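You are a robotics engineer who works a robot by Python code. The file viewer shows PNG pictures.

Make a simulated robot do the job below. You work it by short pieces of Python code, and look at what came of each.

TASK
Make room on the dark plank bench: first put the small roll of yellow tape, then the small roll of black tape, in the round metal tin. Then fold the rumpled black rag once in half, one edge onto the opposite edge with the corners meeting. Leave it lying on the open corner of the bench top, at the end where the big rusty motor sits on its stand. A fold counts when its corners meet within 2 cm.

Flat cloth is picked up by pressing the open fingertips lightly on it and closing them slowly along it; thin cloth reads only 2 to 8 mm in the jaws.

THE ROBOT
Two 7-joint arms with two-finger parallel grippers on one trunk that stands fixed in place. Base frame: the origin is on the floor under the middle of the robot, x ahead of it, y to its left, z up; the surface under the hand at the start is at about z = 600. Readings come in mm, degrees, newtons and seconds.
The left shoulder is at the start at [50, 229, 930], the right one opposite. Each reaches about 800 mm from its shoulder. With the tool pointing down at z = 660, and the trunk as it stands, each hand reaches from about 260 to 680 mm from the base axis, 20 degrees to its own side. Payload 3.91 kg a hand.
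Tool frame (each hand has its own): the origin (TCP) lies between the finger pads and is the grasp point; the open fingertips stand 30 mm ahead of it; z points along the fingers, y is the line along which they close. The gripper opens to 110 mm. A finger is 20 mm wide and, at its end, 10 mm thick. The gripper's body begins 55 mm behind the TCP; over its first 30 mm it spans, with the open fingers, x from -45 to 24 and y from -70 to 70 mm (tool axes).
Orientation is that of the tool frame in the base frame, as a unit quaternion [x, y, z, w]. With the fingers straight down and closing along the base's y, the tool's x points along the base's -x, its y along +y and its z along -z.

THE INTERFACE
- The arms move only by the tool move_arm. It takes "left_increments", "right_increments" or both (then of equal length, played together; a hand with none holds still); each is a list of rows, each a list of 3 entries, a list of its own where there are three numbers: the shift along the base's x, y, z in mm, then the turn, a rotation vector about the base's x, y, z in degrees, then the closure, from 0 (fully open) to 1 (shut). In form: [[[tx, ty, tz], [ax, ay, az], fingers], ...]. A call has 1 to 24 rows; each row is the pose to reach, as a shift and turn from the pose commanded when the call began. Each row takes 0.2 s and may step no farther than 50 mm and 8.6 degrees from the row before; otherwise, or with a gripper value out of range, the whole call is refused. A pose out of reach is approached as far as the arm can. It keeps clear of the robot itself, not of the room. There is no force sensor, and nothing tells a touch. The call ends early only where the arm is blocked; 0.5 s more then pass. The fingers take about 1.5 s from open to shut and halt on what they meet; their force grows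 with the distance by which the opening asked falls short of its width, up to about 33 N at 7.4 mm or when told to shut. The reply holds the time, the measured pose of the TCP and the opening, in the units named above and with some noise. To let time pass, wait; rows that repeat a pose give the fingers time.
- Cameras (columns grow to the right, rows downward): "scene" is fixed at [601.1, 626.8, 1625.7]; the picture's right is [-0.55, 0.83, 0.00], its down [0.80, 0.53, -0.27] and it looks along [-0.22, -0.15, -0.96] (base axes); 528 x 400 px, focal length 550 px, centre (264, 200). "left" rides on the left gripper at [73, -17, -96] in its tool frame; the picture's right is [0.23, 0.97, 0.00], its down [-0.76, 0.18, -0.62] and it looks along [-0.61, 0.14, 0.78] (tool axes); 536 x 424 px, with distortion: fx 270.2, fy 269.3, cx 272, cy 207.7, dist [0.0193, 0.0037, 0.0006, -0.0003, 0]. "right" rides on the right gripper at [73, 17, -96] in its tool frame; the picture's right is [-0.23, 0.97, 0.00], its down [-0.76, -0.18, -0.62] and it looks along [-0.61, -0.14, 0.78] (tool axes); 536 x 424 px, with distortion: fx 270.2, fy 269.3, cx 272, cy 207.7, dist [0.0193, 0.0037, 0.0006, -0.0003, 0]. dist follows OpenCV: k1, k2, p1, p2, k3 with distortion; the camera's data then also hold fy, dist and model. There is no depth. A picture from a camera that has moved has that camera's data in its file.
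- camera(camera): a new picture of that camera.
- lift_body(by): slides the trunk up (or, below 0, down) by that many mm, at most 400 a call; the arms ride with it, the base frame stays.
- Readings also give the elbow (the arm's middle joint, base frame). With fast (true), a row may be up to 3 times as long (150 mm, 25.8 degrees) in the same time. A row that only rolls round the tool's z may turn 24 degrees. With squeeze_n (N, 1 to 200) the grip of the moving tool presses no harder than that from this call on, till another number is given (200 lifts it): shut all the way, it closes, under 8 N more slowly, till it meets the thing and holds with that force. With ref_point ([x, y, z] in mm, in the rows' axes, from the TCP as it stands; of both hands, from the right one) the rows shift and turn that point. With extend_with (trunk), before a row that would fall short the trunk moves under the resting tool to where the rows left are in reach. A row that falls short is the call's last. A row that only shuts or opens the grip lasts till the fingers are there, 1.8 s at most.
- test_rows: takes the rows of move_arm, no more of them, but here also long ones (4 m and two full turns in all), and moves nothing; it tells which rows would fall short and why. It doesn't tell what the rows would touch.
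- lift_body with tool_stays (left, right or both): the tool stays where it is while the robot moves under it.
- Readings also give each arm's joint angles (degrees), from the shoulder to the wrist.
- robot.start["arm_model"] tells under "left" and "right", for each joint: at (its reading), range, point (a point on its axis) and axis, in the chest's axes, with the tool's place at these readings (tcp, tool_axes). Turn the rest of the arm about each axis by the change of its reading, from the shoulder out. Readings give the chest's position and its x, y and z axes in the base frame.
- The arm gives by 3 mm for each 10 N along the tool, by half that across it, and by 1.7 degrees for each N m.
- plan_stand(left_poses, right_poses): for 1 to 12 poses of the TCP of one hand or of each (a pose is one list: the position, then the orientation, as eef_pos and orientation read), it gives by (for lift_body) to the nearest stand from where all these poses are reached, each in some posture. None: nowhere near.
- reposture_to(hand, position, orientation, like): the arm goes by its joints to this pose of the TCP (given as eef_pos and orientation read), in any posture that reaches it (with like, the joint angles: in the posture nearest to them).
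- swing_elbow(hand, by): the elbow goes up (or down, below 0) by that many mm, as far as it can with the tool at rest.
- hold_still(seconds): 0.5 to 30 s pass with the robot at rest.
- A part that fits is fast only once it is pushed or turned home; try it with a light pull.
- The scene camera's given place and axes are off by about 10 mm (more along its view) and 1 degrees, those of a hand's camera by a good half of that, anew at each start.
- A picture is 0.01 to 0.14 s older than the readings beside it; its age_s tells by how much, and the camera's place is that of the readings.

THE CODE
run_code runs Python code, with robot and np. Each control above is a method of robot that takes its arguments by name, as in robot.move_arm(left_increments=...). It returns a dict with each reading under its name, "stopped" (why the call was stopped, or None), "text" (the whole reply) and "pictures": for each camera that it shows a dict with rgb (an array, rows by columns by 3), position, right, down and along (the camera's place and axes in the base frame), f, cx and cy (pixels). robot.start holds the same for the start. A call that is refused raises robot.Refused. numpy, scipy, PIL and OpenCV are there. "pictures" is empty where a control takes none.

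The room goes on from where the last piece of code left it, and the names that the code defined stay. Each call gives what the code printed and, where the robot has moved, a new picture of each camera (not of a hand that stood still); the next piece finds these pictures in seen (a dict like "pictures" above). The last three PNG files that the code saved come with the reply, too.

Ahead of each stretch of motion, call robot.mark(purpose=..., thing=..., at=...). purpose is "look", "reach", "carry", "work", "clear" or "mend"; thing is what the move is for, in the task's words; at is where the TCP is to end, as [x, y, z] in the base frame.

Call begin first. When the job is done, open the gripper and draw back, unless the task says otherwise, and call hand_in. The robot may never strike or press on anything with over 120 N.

Request:
begin()

```text
The code runs in /workdir/runs/start0.
clock: 0.0
left_eef_pos: [291.8, 357.5, 953.9]
left_orientation: [0.0, 1.0, 0.0, 0.0]
left_opening: 110.2
left_joint angles: [8.9, 112.8, 22.0, 118.3, 125.8, -104.2, 35.6]
left_elbow: [47.0, 510.8, 1056.7]
right_eef_pos: [479.8, 26.9, 953.6]
right_orientation: [0.0, 1.0, -0.001, -0.001]
right_opening: 110.2
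right_joint angles: [108.0, 1.2, -75.2, 61.8, -80.4, 111.5, -115.2]
right_elbow: [344.7, -217.8, 1032.2]
trunk travel left (down, up): [-150.0, 353.0]
chest position: [-0.5, 0.5, 929.9]
chest axes: [[1.0, 0.0004, 0.0], [-0.0004, 1.0, 0.0], [0.0, 0.0, 1.0]]
at 0 s; pictures: scene, right, left
```

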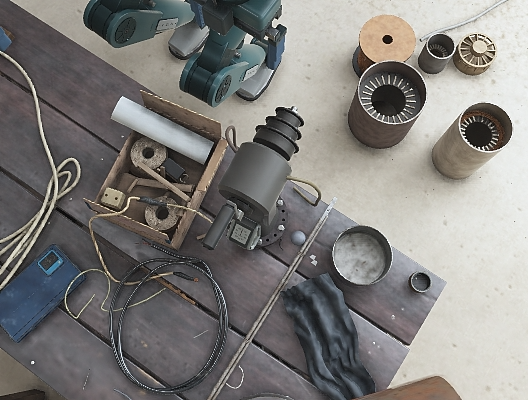

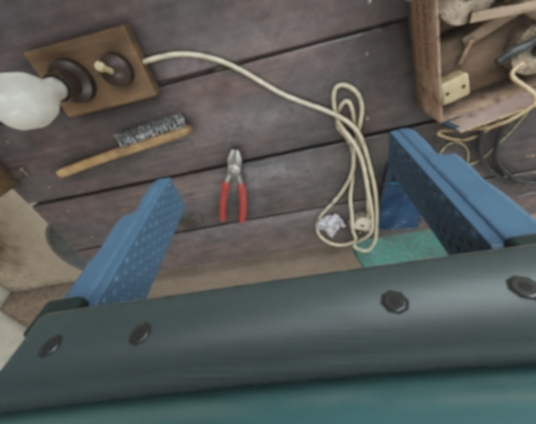

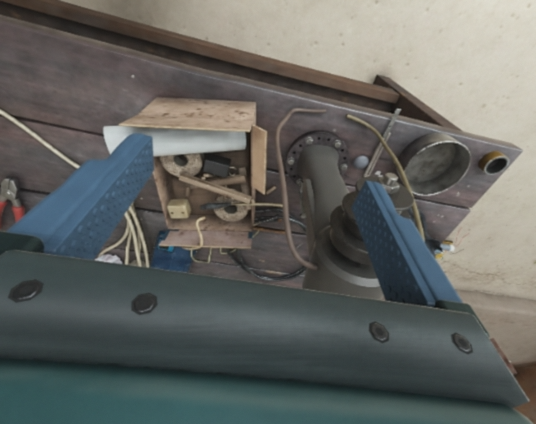

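```python
import numpy as np, cv2
from PIL import Image
from scipy.spatial.transform import Rotation as R
print(robot.start.keys())
P=robot.start['pictures']
for k,v in P.items():
    print(k,{a:(b if a!='rgb' else b.shape) for a,b in v.items()})
print(robot.start['arm_model'])
def save(p,name,box=None,s=3):
    im=Image.fromarray(p['rgb'].astype(np.uint8))
    if box: im=im.crop(box)
    im=im.resize((im.width*s,im.height*s),Image.BICUBIC); im.save(name)
save(P['scene'],'a.png',s=3)
save(P['scene'],'b.png',(260,190,470,400),6)
save(P['left'],'c.png',(250,60,536,300),5)
```

```text
dict_keys(['stopped', 'text', 'clock', 'left_eef_pos', 'left_orientation', 'left_opening', 'left_joint angles', 'left_elbow', 'right_eef_pos', 'right_orientation', 'right_opening', 'right_joint angles', 'right_elbow', 'trunk travel left (down, up)', 'chest position', 'chest axes', 'pictures', 'arm_model'])
scene {'position': array([ 601.1,  626.8, 1625.7]), 'right': array([-0.5539,  0.8326,  0.    ]), 'down': array([ 0.8026,  0.5339, -0.2662]), 'along': array([-0.2216, -0.1474, -0.9639]), 'f': 549.5, 'cx': 264.0, 'cy': 200.0, 'age_s': 0.023, 'rgb': (400, 528, 3)}
right {'position': array([ 407.1,   44.2, 1050. ]), 'right': array([2.277e-01, 9.737e-01, 6.000e-04]), 'down': array([ 0.7621, -0.1786,  0.6223]), 'along': array([ 0.606 , -0.1413, -0.7828]), 'f': 270.2, 'cx': 272.0, 'cy': 207.7, 'fy': 269.3, 'dist': array([ 0.0193,  0.0037,  0.0006, -0.0003,  0.    ]), 'model': 'radial', 'age_s': 0.037, 'rgb': (424, 536, 3)}
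left {'position': array([ 218.3,  341. , 1049.9]), 'right': array([-0.2267,  0.974 , -0.0014]), 'down': array([0.7615, 0.1781, 0.6232]), 'along': array([ 0.6072,  0.1402, -0.7821]), 'f': 270.2, 'cx': 272.0, 'cy': 207.7, 'fy': 269.3, 'dist': array([ 0.0193,  0.0037,  0.0006, -0.0003,  0.    ]), 'model': 'radial', 'age_s': 0.016, 'rgb': (424, 536, 3)}
{'left': {'at': [8.92, 112.82, 22.05, 118.26, 125.84, -104.25, 35.61], 'range': [[-66.0, 170.0], [-23.0, 147.0], [-147.0, 147.0], [2.0, 144.0], [-164.0, 164.0], [-115.0, 115.0], [-172.0, 172.0]], 'point': [[50.0, 164.6, 0.0], [50.0, 229.0, 0.0], [44.4, 314.7, 35.6], [48.6, 511.8, 128.5], [131.3, 472.5, 163.5], [292.0, 357.3, 213.7], [292.0, 357.3, 158.7]], 'axis': [[0.0, -1.0, 0.0], [0.9879, 0.0, 0.155], [0.0601, -0.9217, -0.3832], [0.5032, 0.3595, -0.7858], [-0.7878, 0.5647, -0.2461], [-0.5826, -0.8128, 0.0001], [0.0, 0.0001, 1.0]], 'slides': [False, False, False, False, False, False, False], 'tcp': [292.0, 357.3, 23.7], 'tool_axes': [[-1.0, 0.0004, 0.0], [0.0004, 1.0, -0.0001], [0.0, -0.0001, -1.0]]}, 'right': {'at': [108.0, 1.2, -75.17, 61.81, -80.44, 111.49, -115.16], 'range': [[-66.0, 170.0], [-23.0, 147.0], [-147.0, 147.0], [2.0, 144.0], [-164.0, 164.0], [-115.0, 115.0], [-172.0, 172.0]], 'point': [[50.0, -164.6, 0.0], [50.0, -229.0, 0.0], [138.4, -231.0, 28.7], [343.6, -216.2, 100.8], [399.0, -144.9, 139.0], [479.8, 26.9, 213.6], [479.8, 26.9, 158.6]], 'axis': [[0.0, -1.0, 0.0], [0.309, 0.0, -0.9511], [0.9508, -0.021, 0.3089], [-0.3038, -0.2558, 0.9177], [0.3965, 0.8419, 0.366], [-0.9047, 0.426, 0.0002], [-0.0003, -0.0003, -1.0]], 'slides': [False, False, False, False, False, False, False], 'tcp': [479.8, 26.8, 23.6], 'tool_axes': [[-1.0, 0.001, 0.0003], [0.001, 1.0, -0.0003], [-0.0003, -0.0003, -1.0]]}}
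at 0 s; pictures: a.png, b.png, c.png
```

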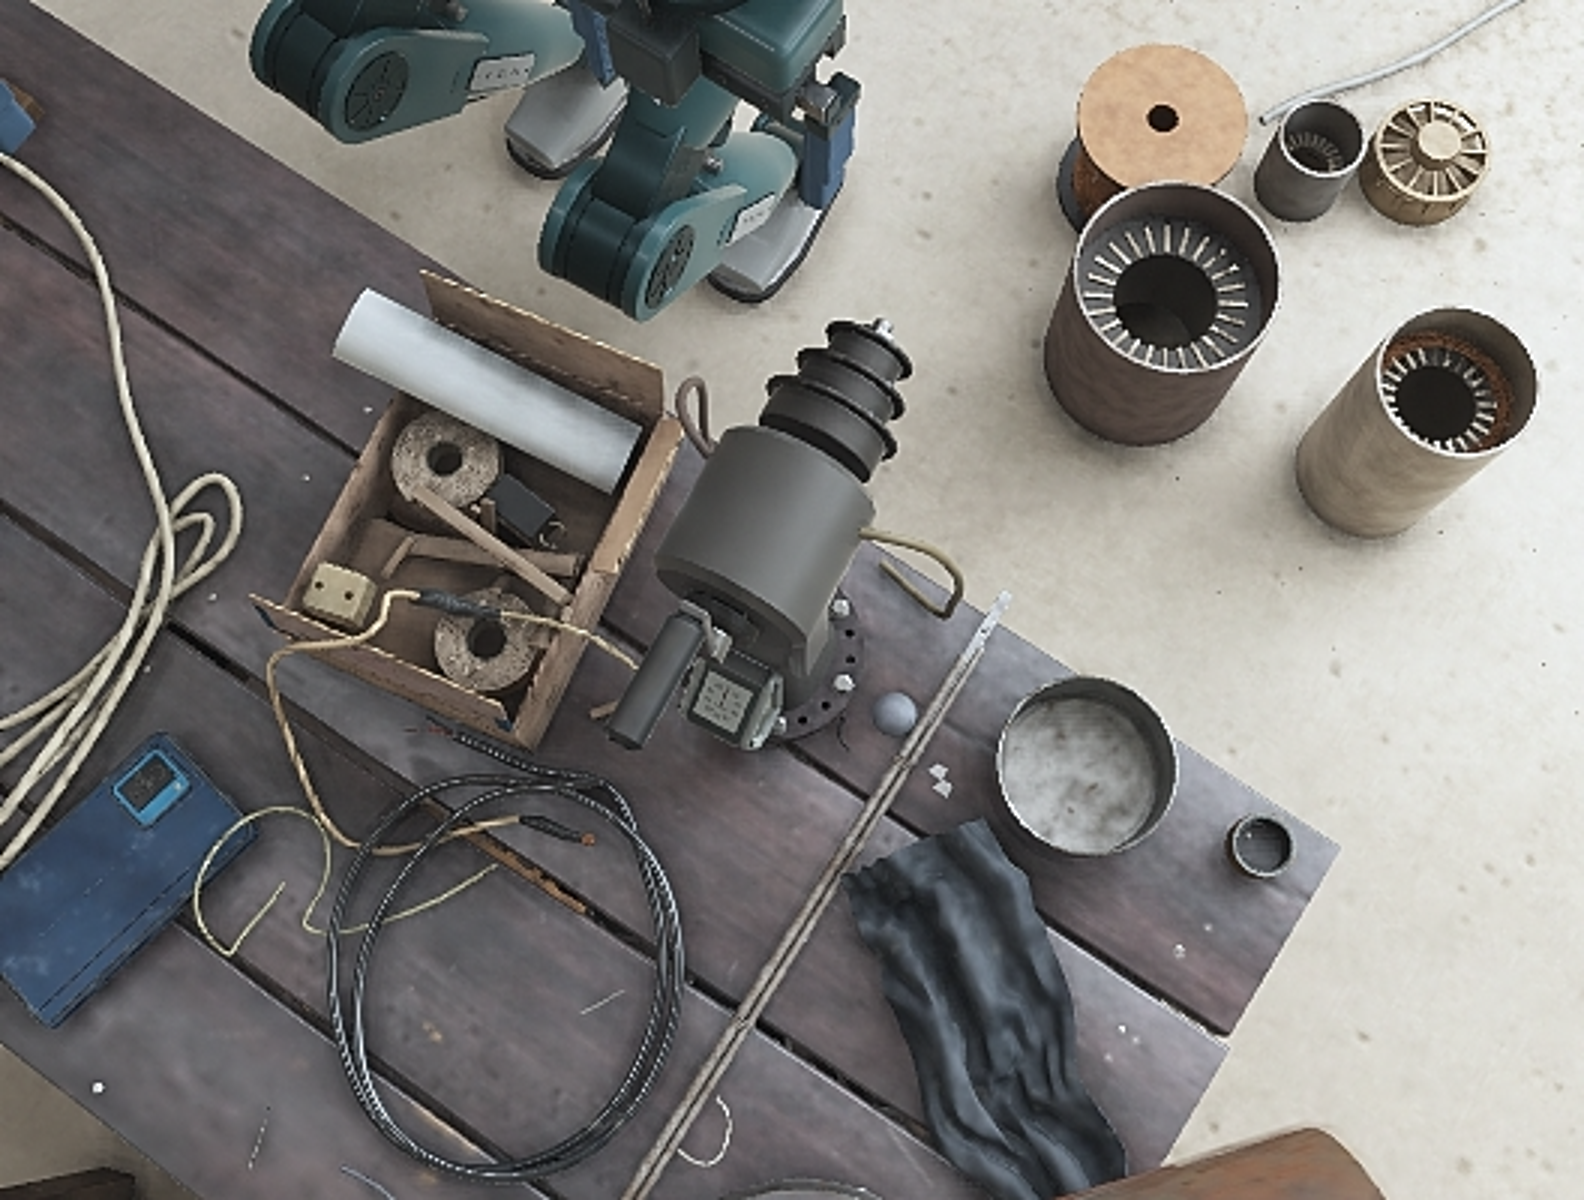

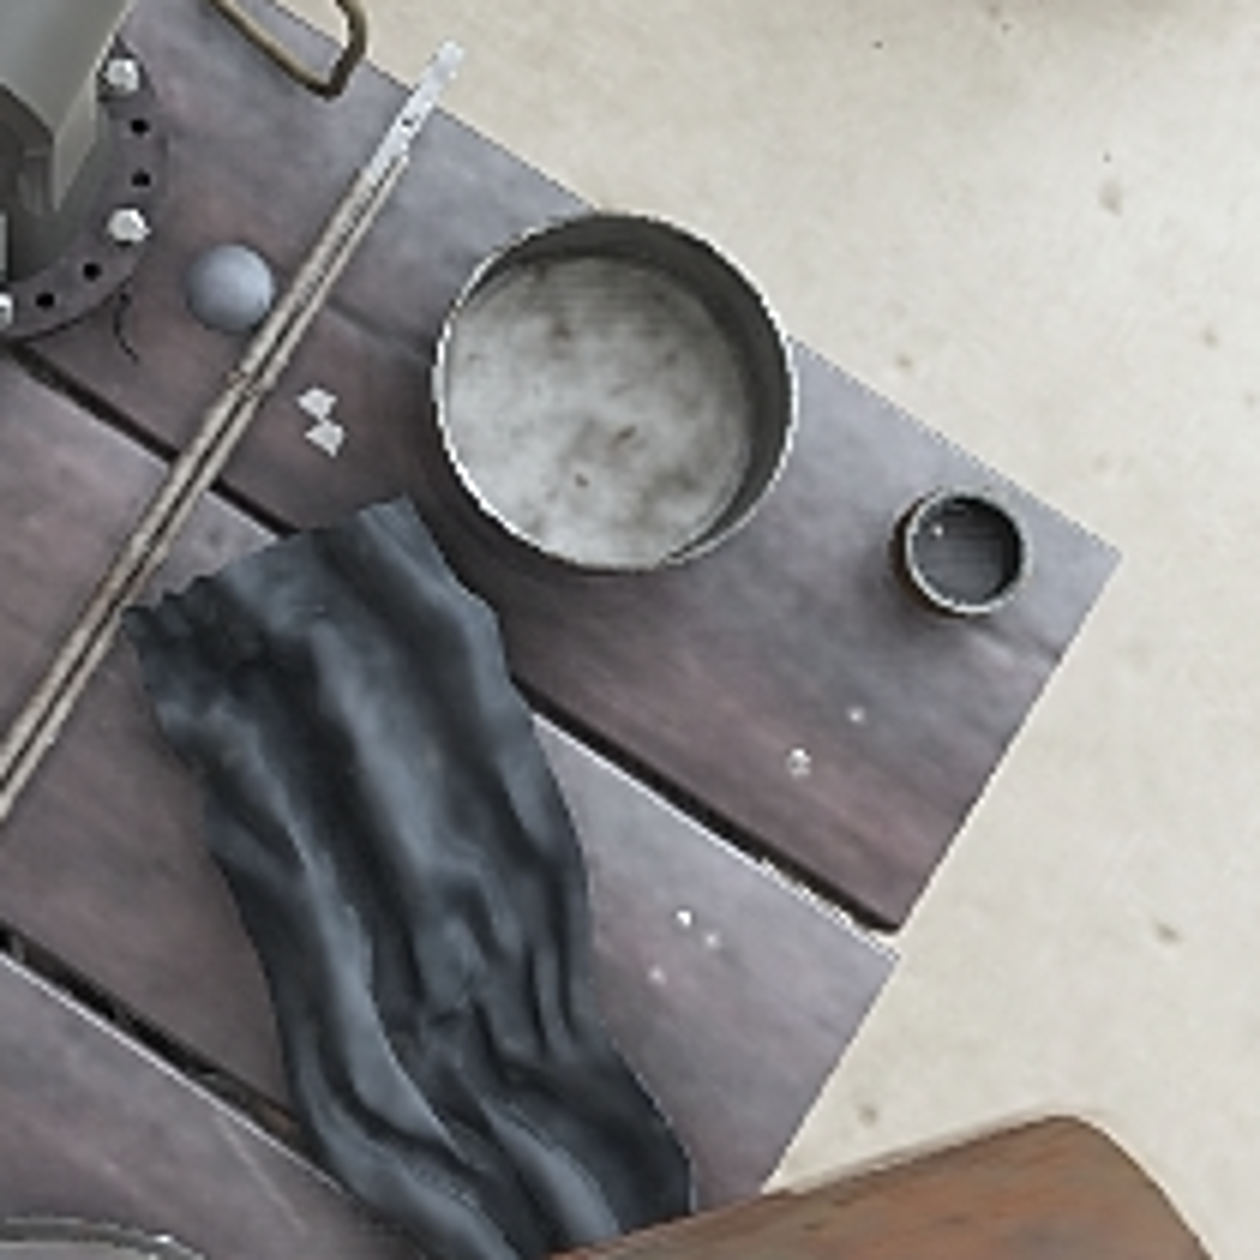

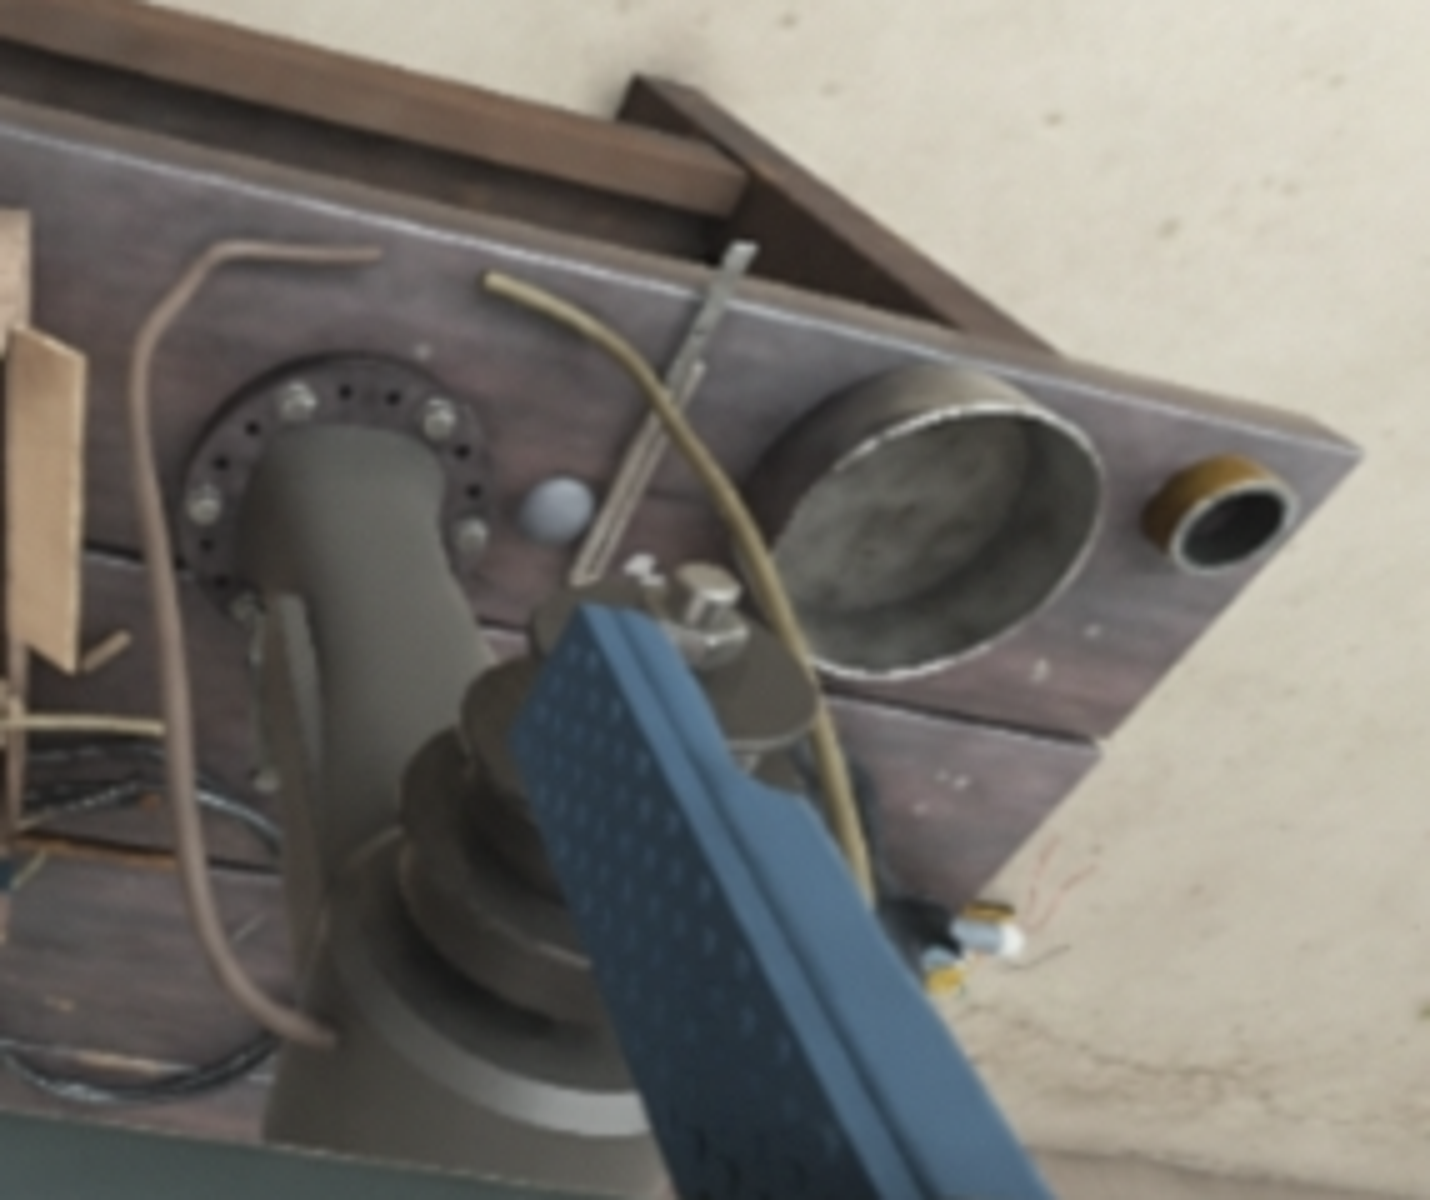

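```python
def Kof(p): return np.array([[p['f'],0,p['cx']],[0,p.get('fy',p['f']),p['cy']],[0,0,1.]])
def ray(p,uv):
    d=p.get('dist'); 
    x=cv2.undistortPoints(np.array([[uv]],float),Kof(p),None if d is None else np.array(d))[0,0]
    v=x[0]*np.array(p['right'])+x[1]*np.array(p['down'])+np.array(p['along'])
    return np.array(p['position'],float),v/np.linalg.norm(v)
def onz(p,uv,z):
    o,v=ray(p,uv); return o+v*(z-o[2])/v[2]
def proj(p,X):
    X=np.atleast_2d(np.array(X,float))-p['position']
    C=np.stack([X@p['right'],X@p['down'],X@p['along']],1)
    d=p.get('dist')
    x=C[:,0]/C[:,2]; y=C[:,1]/C[:,2]
    if d is not None:
        r2=x*x+y*y; k=1+d[0]*r2+d[1]*r2*r2
        x,y=x*k+2*d[2]*x*y+d[3]*(r2+2*x*x), y*k+d[2]*(r2+2*y*y)+2*d[3]*x*y
    u=p['f']*x+p['cx']; v=p.get('fy',p['f'])*y+p['cy']
    u[C[:,2]<=0]=-1e4
    return np.stack([u,v],1)
def tri(*a):
    A=np.zeros((3,3));b=np.zeros(3);rs=[ray(p,uv) for p,uv in a]
    for o,v in rs:
        M=np.eye(3)-np.outer(v,v);A+=M;b+=M@o
    X=np.linalg.solve(A,b)
    return X.round(1),[round(float(np.linalg.norm(np.cross(X-o,v))),1) for o,v in rs]
def top(p,z,x0,x1,y0,y1,s=2,name=None,grid=50,gamma=1.0):
    # picture: up = +x, left = +y
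    xs=x1-(np.arange(int((x1-x0)*s))+.5)/s; ys=y1-(np.arange(int((y1-y0)*s))+.5)/s
    Y,X=np.meshgrid(ys,xs)
    uv=proj(p,np.stack([X.ravel(),Y.ravel(),np.full(X.size,z)],1)).astype(np.float32)
    im=cv2.remap(p['rgb'].astype(np.uint8),uv[:,0].reshape(X.shape),uv[:,1].reshape(X.shape),cv2.INTER_CUBIC)
    if gamma!=1: im=(255*(im/255.)**gamma).astype(np.uint8)
    if grid:
        ov=im.copy()
        for x in range(int(np.ceil(x0/grid))*grid,int(x1),grid):
            r=int((x1-x)*s); cv2.line(ov,(0,r),(im.shape[1],r),(0,255,0),1)
        for y in range(int(np.ceil(y0/grid))*grid,int(y1),grid):
            c=int((y1-y)*s); cv2.line(ov,(c,0),(c,im.shape[0]),(0,255,0),1)
        im=cv2.addWeighted(im,.75,ov,.25,0)
        for x in range(int(np.ceil(x0/grid))*grid,int(x1),grid):
            cv2.putText(im,str(x),(2,int((x1-x)*s)-2),0,.45,(255,255,0),1)
        for y in range(int(np.ceil(y0/grid))*grid,int(y1),grid):
            cv2.putText(im,str(y),(int((y1-y)*s)+2,12),0,.45,(255,255,0),1)
    if name: Image.fromarray(im).save(name)
    return im
S0,L0,R0=P['scene'],P['left'],P['right']
def sb(u,v): return (260+u/6-.5,190+v/6-.5)
def lc(u,v): return (250+u/5-.5,60+v/5-.5)
def sa(u,v): return (u/3-.5,v/3-.5)
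print('corner',tri((S0,sb(1122,550)),(L0,lc(1360,457))))
print('plank gap',tri((S0,sb(900,955)),(L0,lc(1102,752))))
print('ball',tri((S0,sb(232,288)),(L0,lc(557,511))))
print('yellow top',tri((S0,sb(966,550)),(L0,lc(1233,527))))
print('tin top',tri((S0,sb(615,391)),(L0,lc(935,541))))
print('shaft',tri((S0,sa(882,326)),(L0,lc(703,580))))
print('rod end',tri((S0,sb(452,45)),(L0,lc(744,246))))
top(S0,600,200,1000,-200,900,1.3,'a.png')
top(L0,600,200,1000,-200,900,1.3,'b.png')
top(R0,600,200,1000,-700,400,1.3,'c.png')
```

```text
corner (array([324.5, 828.3, 611.2]), [15.3, 15.3])
plank gap (array([463.5, 831.1, 610.6]), [13.3, 13.3])
ball (array([403.9, 556.9, 624. ]), [12.5, 12.5])
yellow top (array([353.5, 786.3, 629.1]), [13.3, 13.3])
tin top (array([373.8, 672.2, 650. ]), [12.3, 12.3])
shaft (array([295.7, 461.5, 875.6]), [12.4, 12.4])
rod end (array([302.8, 573. , 625.8]), [13.8, 13.8])
at 0 s; pictures: a.png, b.png, c.png
```

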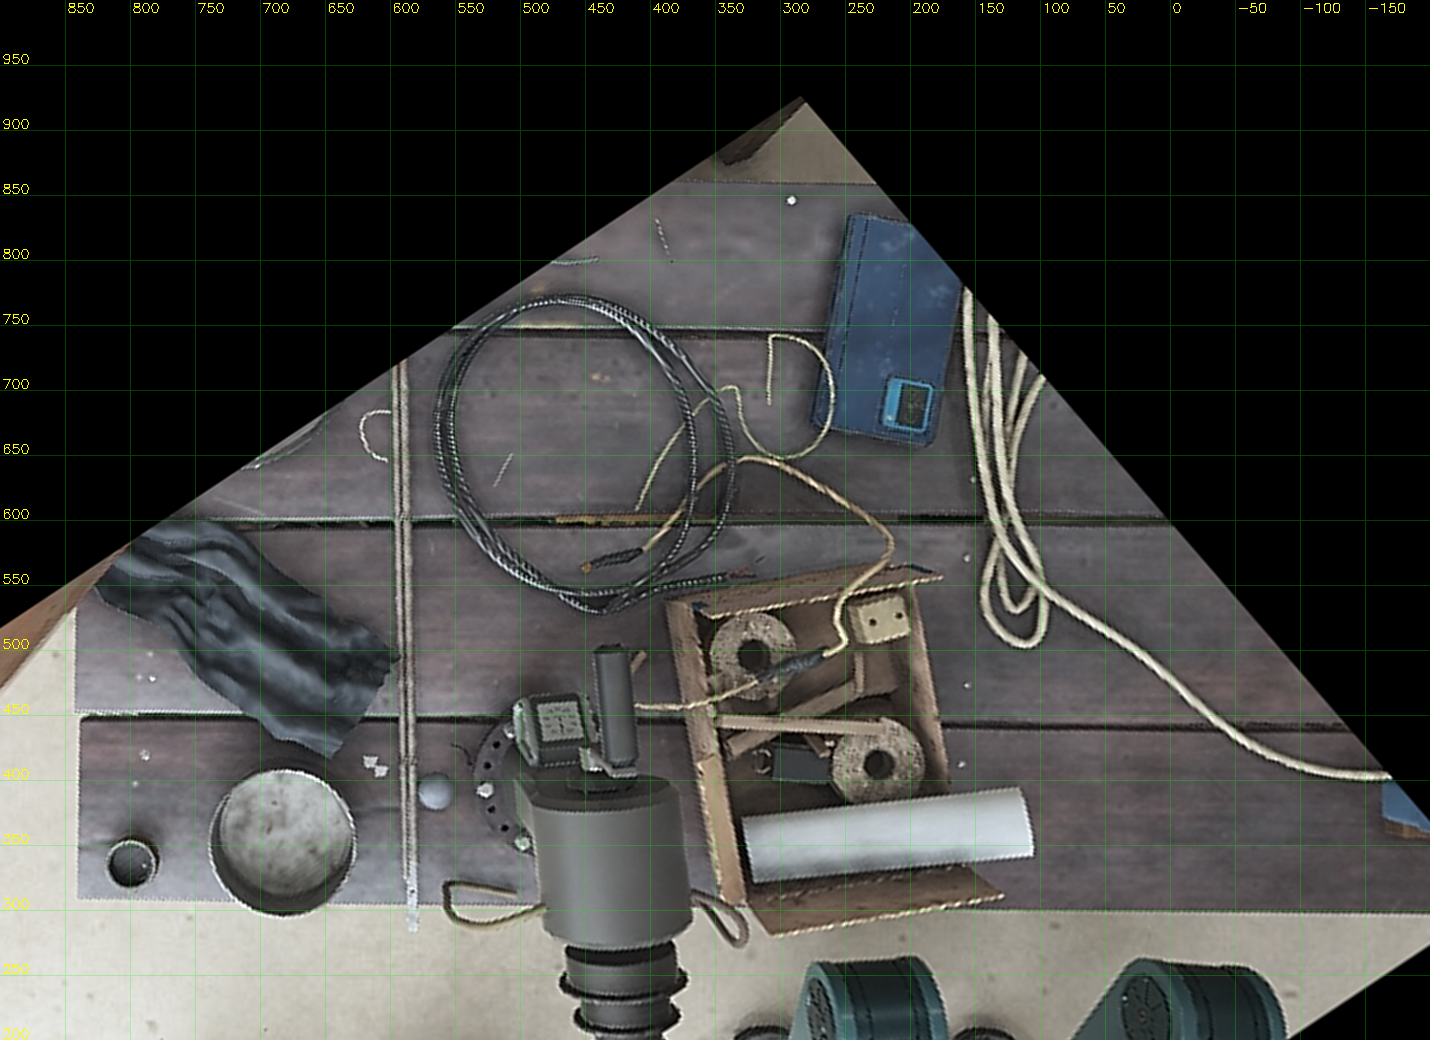

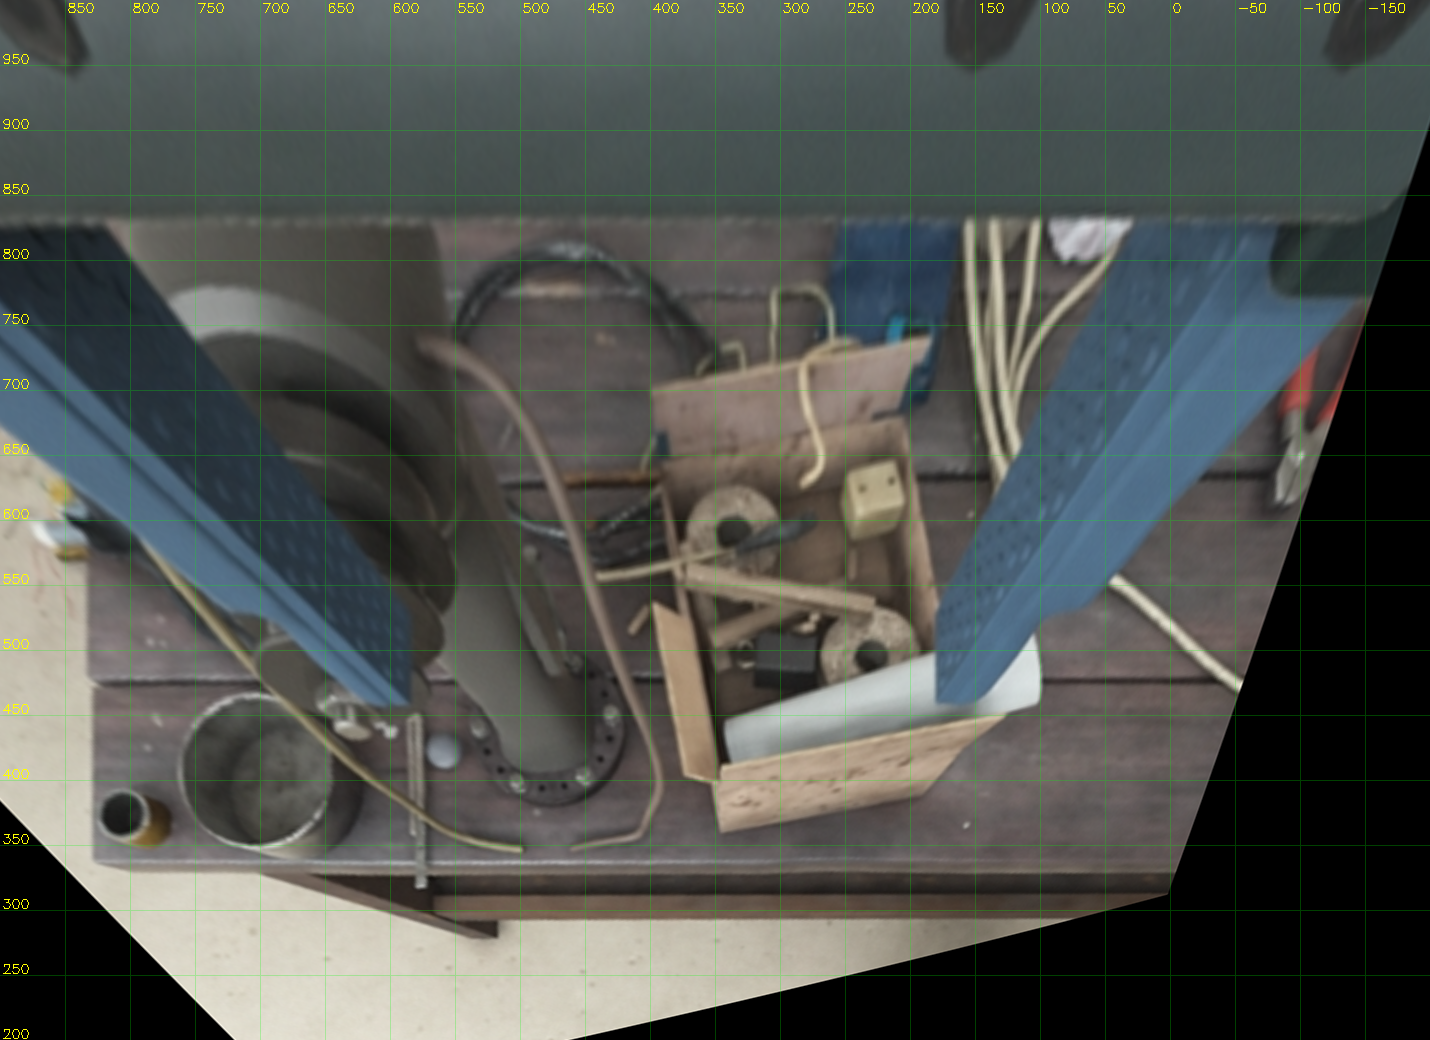

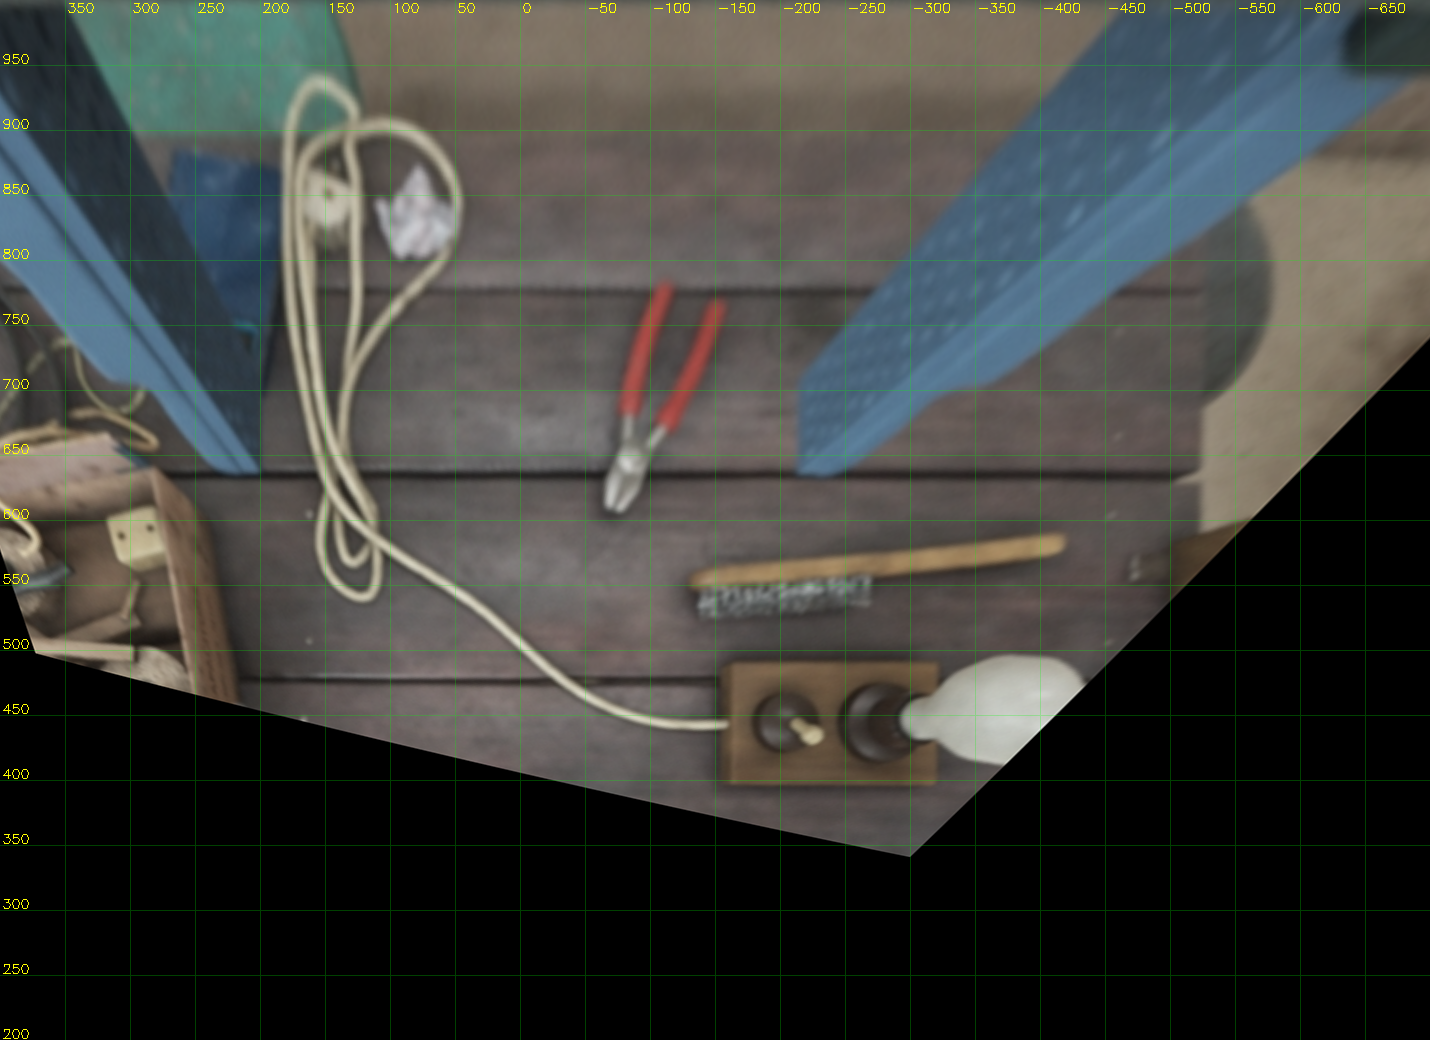

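```python
def shot(cam,n=5):
    ps=[robot.camera(camera=cam)['pictures'][cam] for i in range(n)]
    p=dict(ps[-1]); p['rgb']=np.mean([q['rgb'].astype(float) for q in ps],0)
    for k in ['position','right','down','along']: p[k]=np.mean([q[k] for q in ps],0)
    return p
S0=shot('scene');L0=shot('left');R0=shot('right')
def save(p,name,box=None,s=3,gamma=1.0):
    a=255*(np.clip(p['rgb'],0,255)/255.)**gamma
    im=Image.fromarray(a.astype(np.uint8))
    if box: im=im.crop(box)
    im=im.resize((im.width*s,im.height*s),Image.BICUBIC); im.save(name)
save(L0,'a.png',None,3,.7); save(R0,'b.png',None,3,.7); save(S0,'c.png',(200,260,460,400),6,.7)
```

```text
at 0 s; pictures: a.png, b.png, c.png
```

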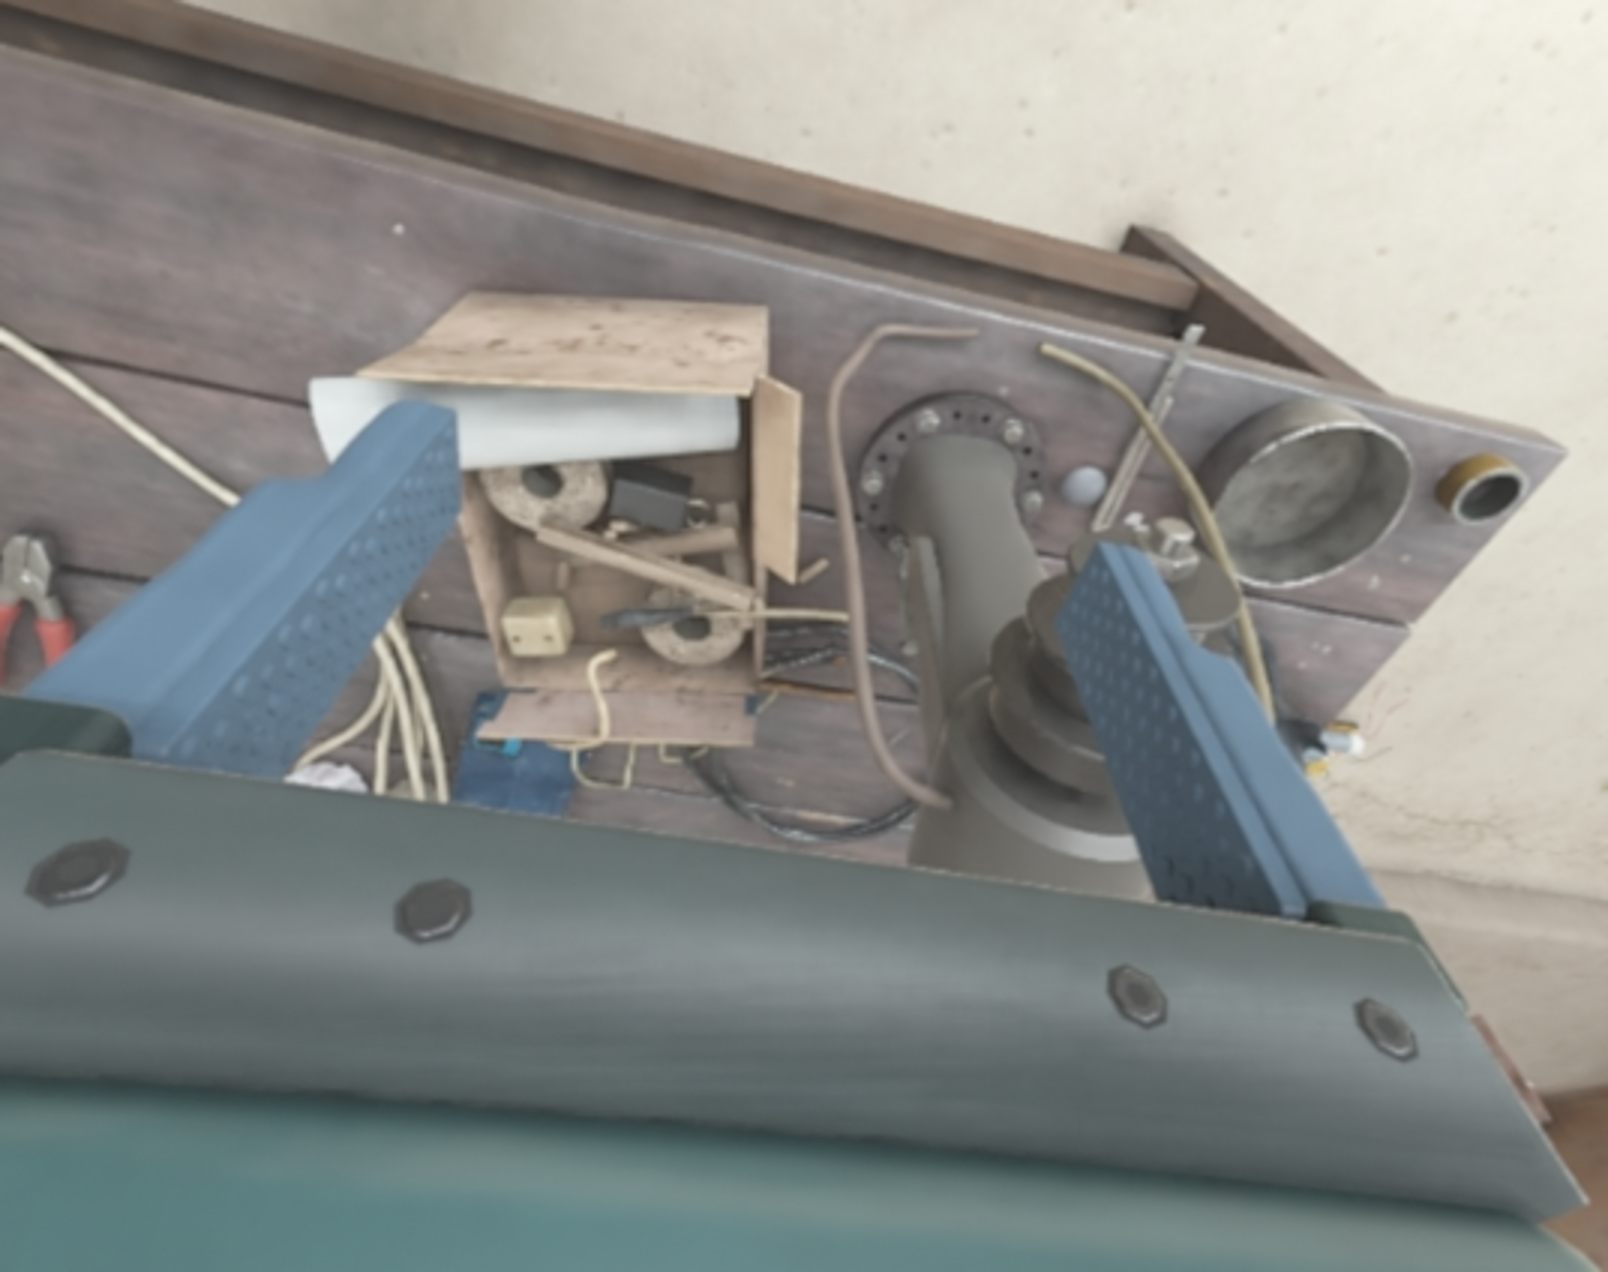

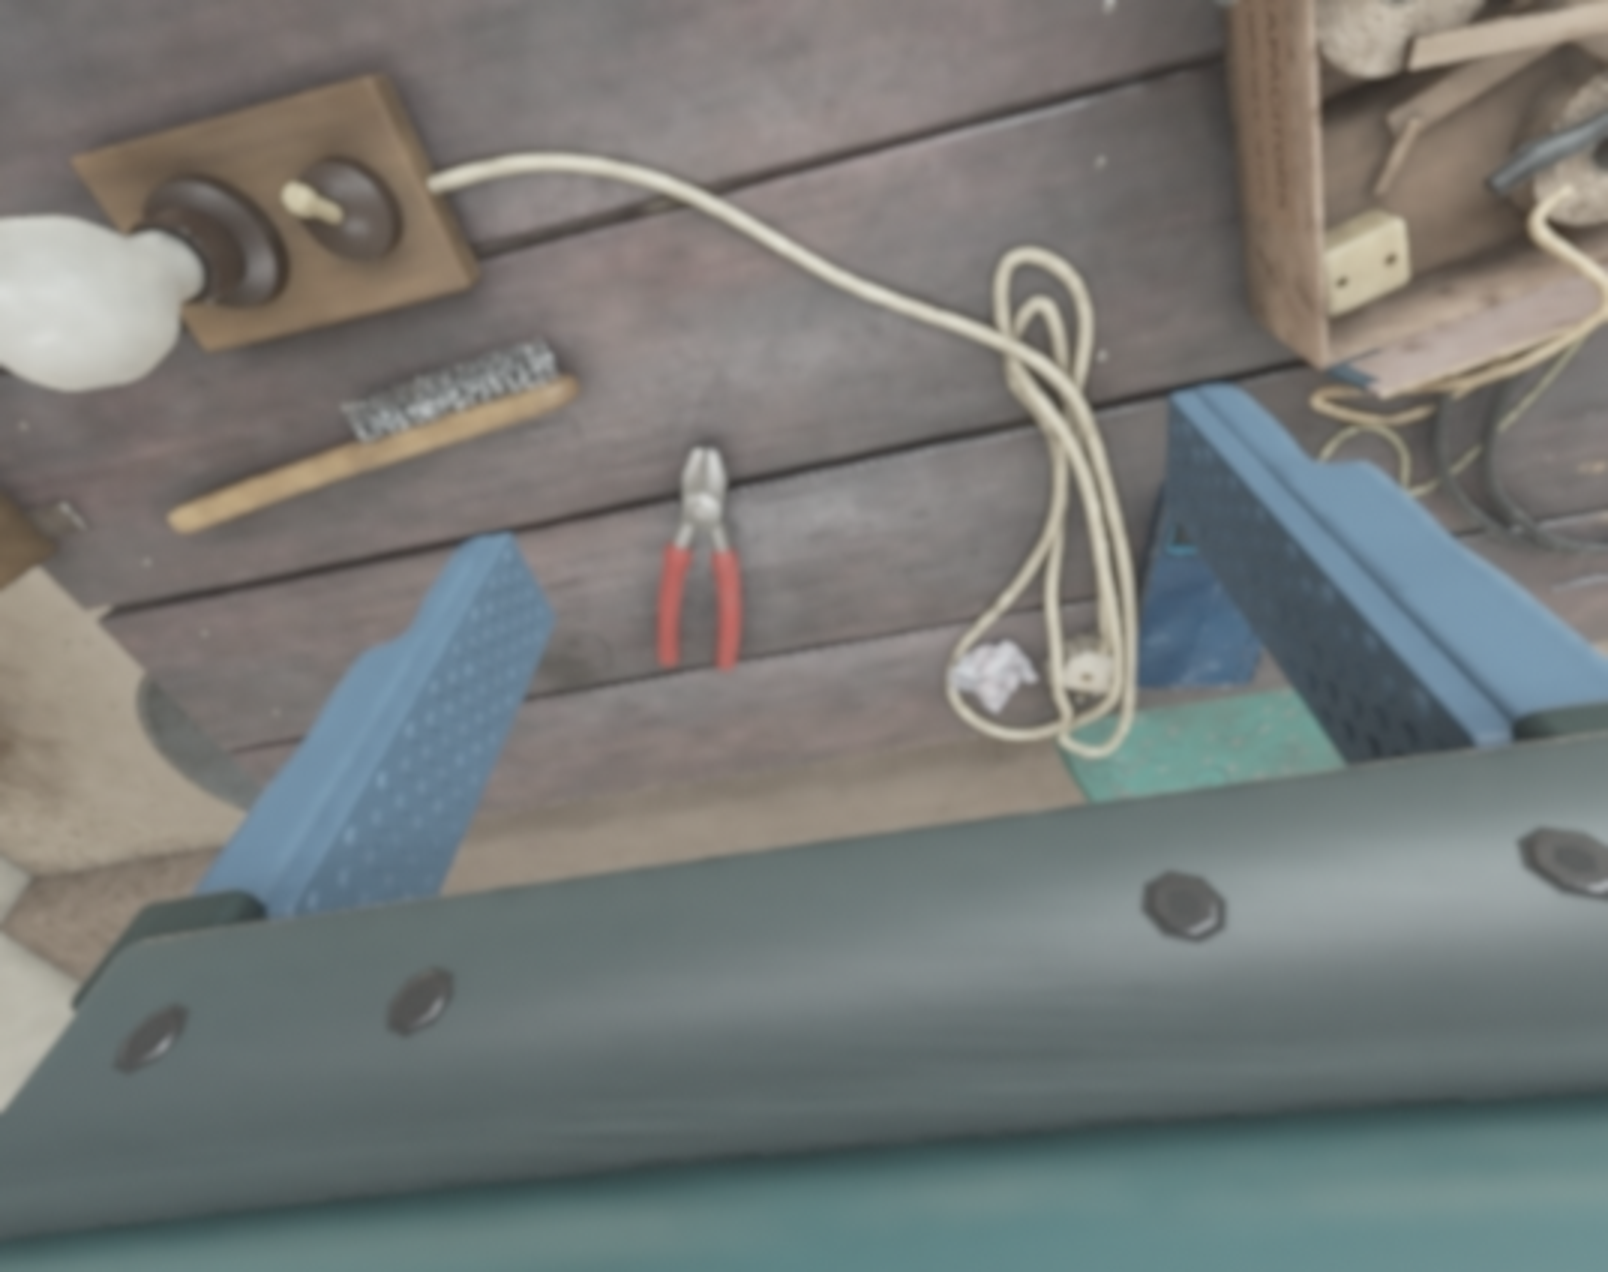

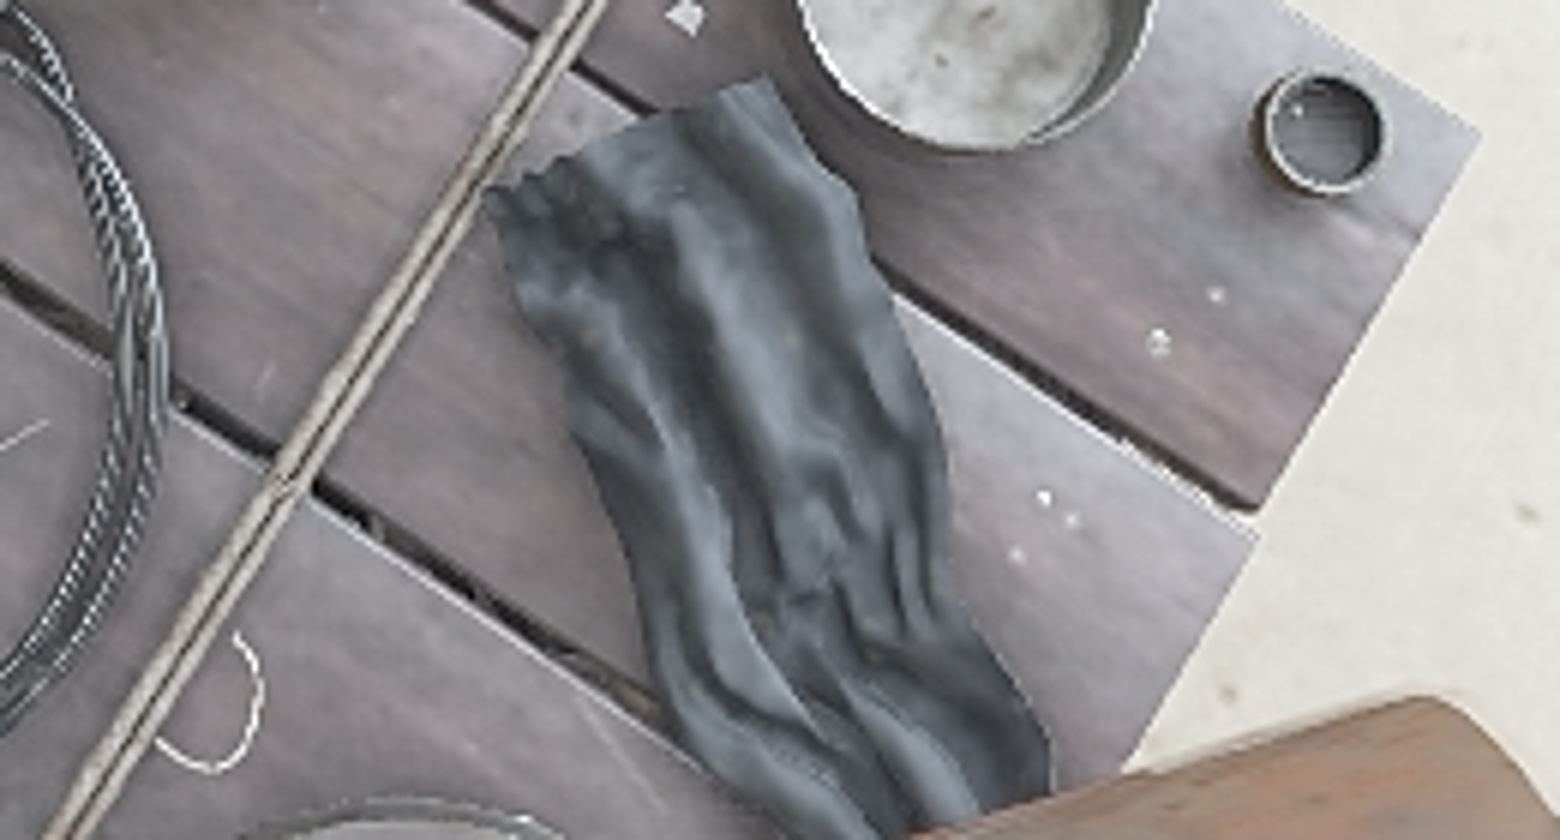

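```python
from scipy.optimize import least_squares
def corr(p,d):
    # d: shift (cam axes, mm), rotvec (cam axes, deg)
    M=np.stack([p['right'],p['down'],p['along']],1); U,_,Vt=np.linalg.svd(M); M=U@Vt
    q=dict(p); q['position']=np.array(p['position'])+M@d[:3]
    M2=M@R.from_rotvec(np.radians(d[3:6])).as_matrix()
    q['right'],q['down'],q['along']=M2.T
    return q
def t3(u,v): return (u/3-.5,v/3-.5)
def sc(u,v): return (200+u/6-.5,260+v/6-.5)
cams={'S0':(S0,'S'),'L0':(L0,'L'),'R0':(R0,'R')}
pts={ 'd1':(1,{'S0':t3(367,408),'L0':t3(398,229)}),
 'd2':(1,{'S0':t3(305,478),'R0':t3(1109,3)}),
 'd3':(1,{'S0':t3(212,597),'R0':t3(1100,161)}),
 'd4':(1,{'S0':t3(147,668),'R0':t3(1102,355),'L0':t3(425,595)}),
 'corner':(1,{'S0':sb(1122,550),'L0':lc(1360,457)}),
 'gap':(1,{'S0':sb(900,955),'L0':lc(1102,752)}),
 'd5':(1,{'S0':sb(856,714),'L0':lc(1092,631)}),
 'd6':(1,{'S0':sb(799,762),'L0':lc(1041,669)}),
 'd7':(1,{'S0':sb(657,975),'L0':lc(921,808)}),
 'ball':(0,{'S0':sb(232,288),'L0':lc(557,511)}),
 'shaft':(0,{'S0':t3(882,326),'L0':lc(703,580)}),
 'rod':(0,{'S0':sb(452,45),'L0':lc(744,246)}),
 'h1':(0,{'S0':t3(320,590),'L0':t3(551,638),'R0':t3(1391,258)}),
 'h2':(0,{'S0':t3(345,597),'L0':t3(520,634),'R0':t3(1342,281)}),
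}
pts['h1'][1]['S0']=t3(345,597); pts['h2'][1]['S0']=t3(320,590)
def bundle(verbose=True):
    names=list(pts)
    X0=[tri(*[(cams[c][0],uv) for c,uv in pts[n][1].items()])[0] for n in names]
    x0=np.r_[np.zeros(18),600,np.ravel(X0)]
    def res(x):
        D={'S':x[:6],'L':x[6:12],'R':x[12:18]}
        C={c:corr(p,D[k]) for c,(p,k) in cams.items()}
        r=[x[:6]/[10,10,15,1,1,1],x[6:12]/[4,4,4,.6,.6,.6],x[12:18]/[4,4,4,.6,.6,.6],[(x[18]-600)/10]]
        for i,n in enumerate(names):
            X=x[19+3*i:22+3*i]
            if pts[n][0]: r.append([(X[2]-x[18])/.7])
            for c,uv in pts[n][1].items(): r.append((proj(C[c],X)[0]-uv)/.6)
        return np.concatenate(r)
    s=least_squares(res,x0,loss='soft_l1'); x=s.x
    D={'S':x[:6],'L':x[6:12],'R':x[12:18]}
    if verbose:
        print({k:v.round(2) for k,v in D.items()},'z',x[18].round(1),'cost',s.cost)
        for i,n in enumerate(names):
            X=x[19+3*i:22+3*i]
            print(n,X.round(1),{c:(proj(corr(cams[c][0],D[cams[c][1]]),X)[0]-uv).round(1).tolist() for c,uv in pts[n][1].items()})
    return D,x[18]
D,ZT=bundle()
Sc=corr(S0,D['S']);Lc=corr(L0,D['L'])
AM=robot.start['arm_model']['left']
def fk(q,cz=930.,AM=AM):
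    Rm=np.eye(3);t=np.zeros(3);P=[];A=[]
    for i in range(7):
        p=np.array(AM['point'][i]);a=np.array(AM['axis'][i]);a=a/np.linalg.norm(a)
        P.append(Rm@p+t);A.append(Rm@a)
        Ri=R.from_rotvec(a*np.radians(q[i]-AM['at'][i])).as_matrix()
        t=t+Rm@(p-Ri@p);Rm=Rm@Ri
    o=np.array([0,0,cz])
    return Rm@np.array(AM['tcp'])+t+o, Rm@np.array(AM['tool_axes']).T, np.array(P)+o, np.array(A)
print(fk(robot.start['left_joint angles']))
save(S0,'a.png',(180,90,340,270),7,.8)
```

```text
{'S': array([-103.11,   58.99,    4.15,    2.99,    4.65,    3.04]), 'L': array([-3.82, -0.14, -1.54,  2.99, -1.19, -0.49]), 'R': array([  4.4 ,  -1.22,  -3.2 ,  -3.93,   0.34, -11.94])} z 544.0 cost 206.2885680394937
d1 [360.9 110.6 543.7] {'S0': [0.5, -14.0], 'L0': [-0.2, 1.0]}
d2 [450.6 121.4 543.9] {'S0': [0.7, -1.2], 'R0': [-0.1, 0.5]}
d3 [519.6 128.6 543.8] {'S0': [14.9, -12.0], 'R0': [-0.1, 1.9]}
d4 [617.9 112.3 544.3] {'S0': [0.1, 0.8], 'R0': [-18.8, -2.9], 'L0': [0.4, 0.3]}
corner [327.7 845.3 543.9] {'S0': [-3.1, 0.2], 'L0': [0.8, 0.0]}
gap [477.8 840.7 543.8] {'S0': [1.0, -0.6], 'L0': [-0.6, 1.2]}
d5 [418.6 795.4 544.1] {'S0': [-0.1, 0.3], 'L0': [0.0, -0.4]}
d6 [441.1 786.2 544.1] {'S0': [0.3, 0.1], 'L0': [-0.4, -0.2]}
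d7 [523.1 775.6 544.1] {'S0': [0.9, 0.0], 'L0': [-2.4, -0.1]}
ball [407.  546.2 571.7] {'S0': [-3.8, 0.1], 'L0': [1.2, -0.1]}
shaft [304.9 453.6 847.7] {'S0': [0.0, -0.0], 'L0': [-0.0, 0.0]}
rod [300.4 564.6 574.3] {'S0': [-7.2, 0.2], 'L0': [0.7, -0.1]}
h1 [533.5 235.  661.4] {'S0': [-0.4, 0.4], 'L0': [-0.5, -2.7], 'R0': [0.5, 0.1]}
h2 [540.3 217.8 662.8] {'S0': [-2.6, 0.9], 'L0': [-0.2, 0.2], 'R0': [0.3, -1.1]}
(array([292.08967414, 357.28830041, 953.25448923]), array([[-9.99999809e-01,  6.71541124e-04, -3.00860225e-04],
       [ 6.71572636e-04,  9.99999854e-01, -1.04647345e-04],
       [ 3.00829903e-04, -1.04849375e-04, -9.99999954e-01]]), array([[  50.        ,  164.6       ,  930.        ],
       [  50.        ,  229.        ,  930.        ],
       [  44.41705399,  314.71257433,  965.57239542],
       [  48.6689239 ,  511.85064416, 1058.38922054],
       [ 131.40743741,  472.53003981, 1093.27486882],
       [ 292.14683338,  357.28918341, 1143.25448063],
       [ 292.1302866 ,  357.2889278 , 1088.25448312]]), array([[ 0.00000000e+00, -1.00000000e+00,  0.00000000e+00],
       [ 9.87968168e-01,  0.00000000e+00,  1.54657359e-01],
       [ 5.99169173e-02, -9.21842190e-01, -3.82905914e-01],
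       [ 5.02209513e-01,  3.59340784e-01, -7.86549303e-01],
       [-7.87961567e-01,  5.64877659e-01, -2.45009796e-01],
       [-5.82659408e-01, -8.12716393e-01,  2.79067043e-04],
       [ 3.00860223e-04,  1.04647345e-04,  9.99999949e-01]]))
at 0 s; pictures: a.png
```

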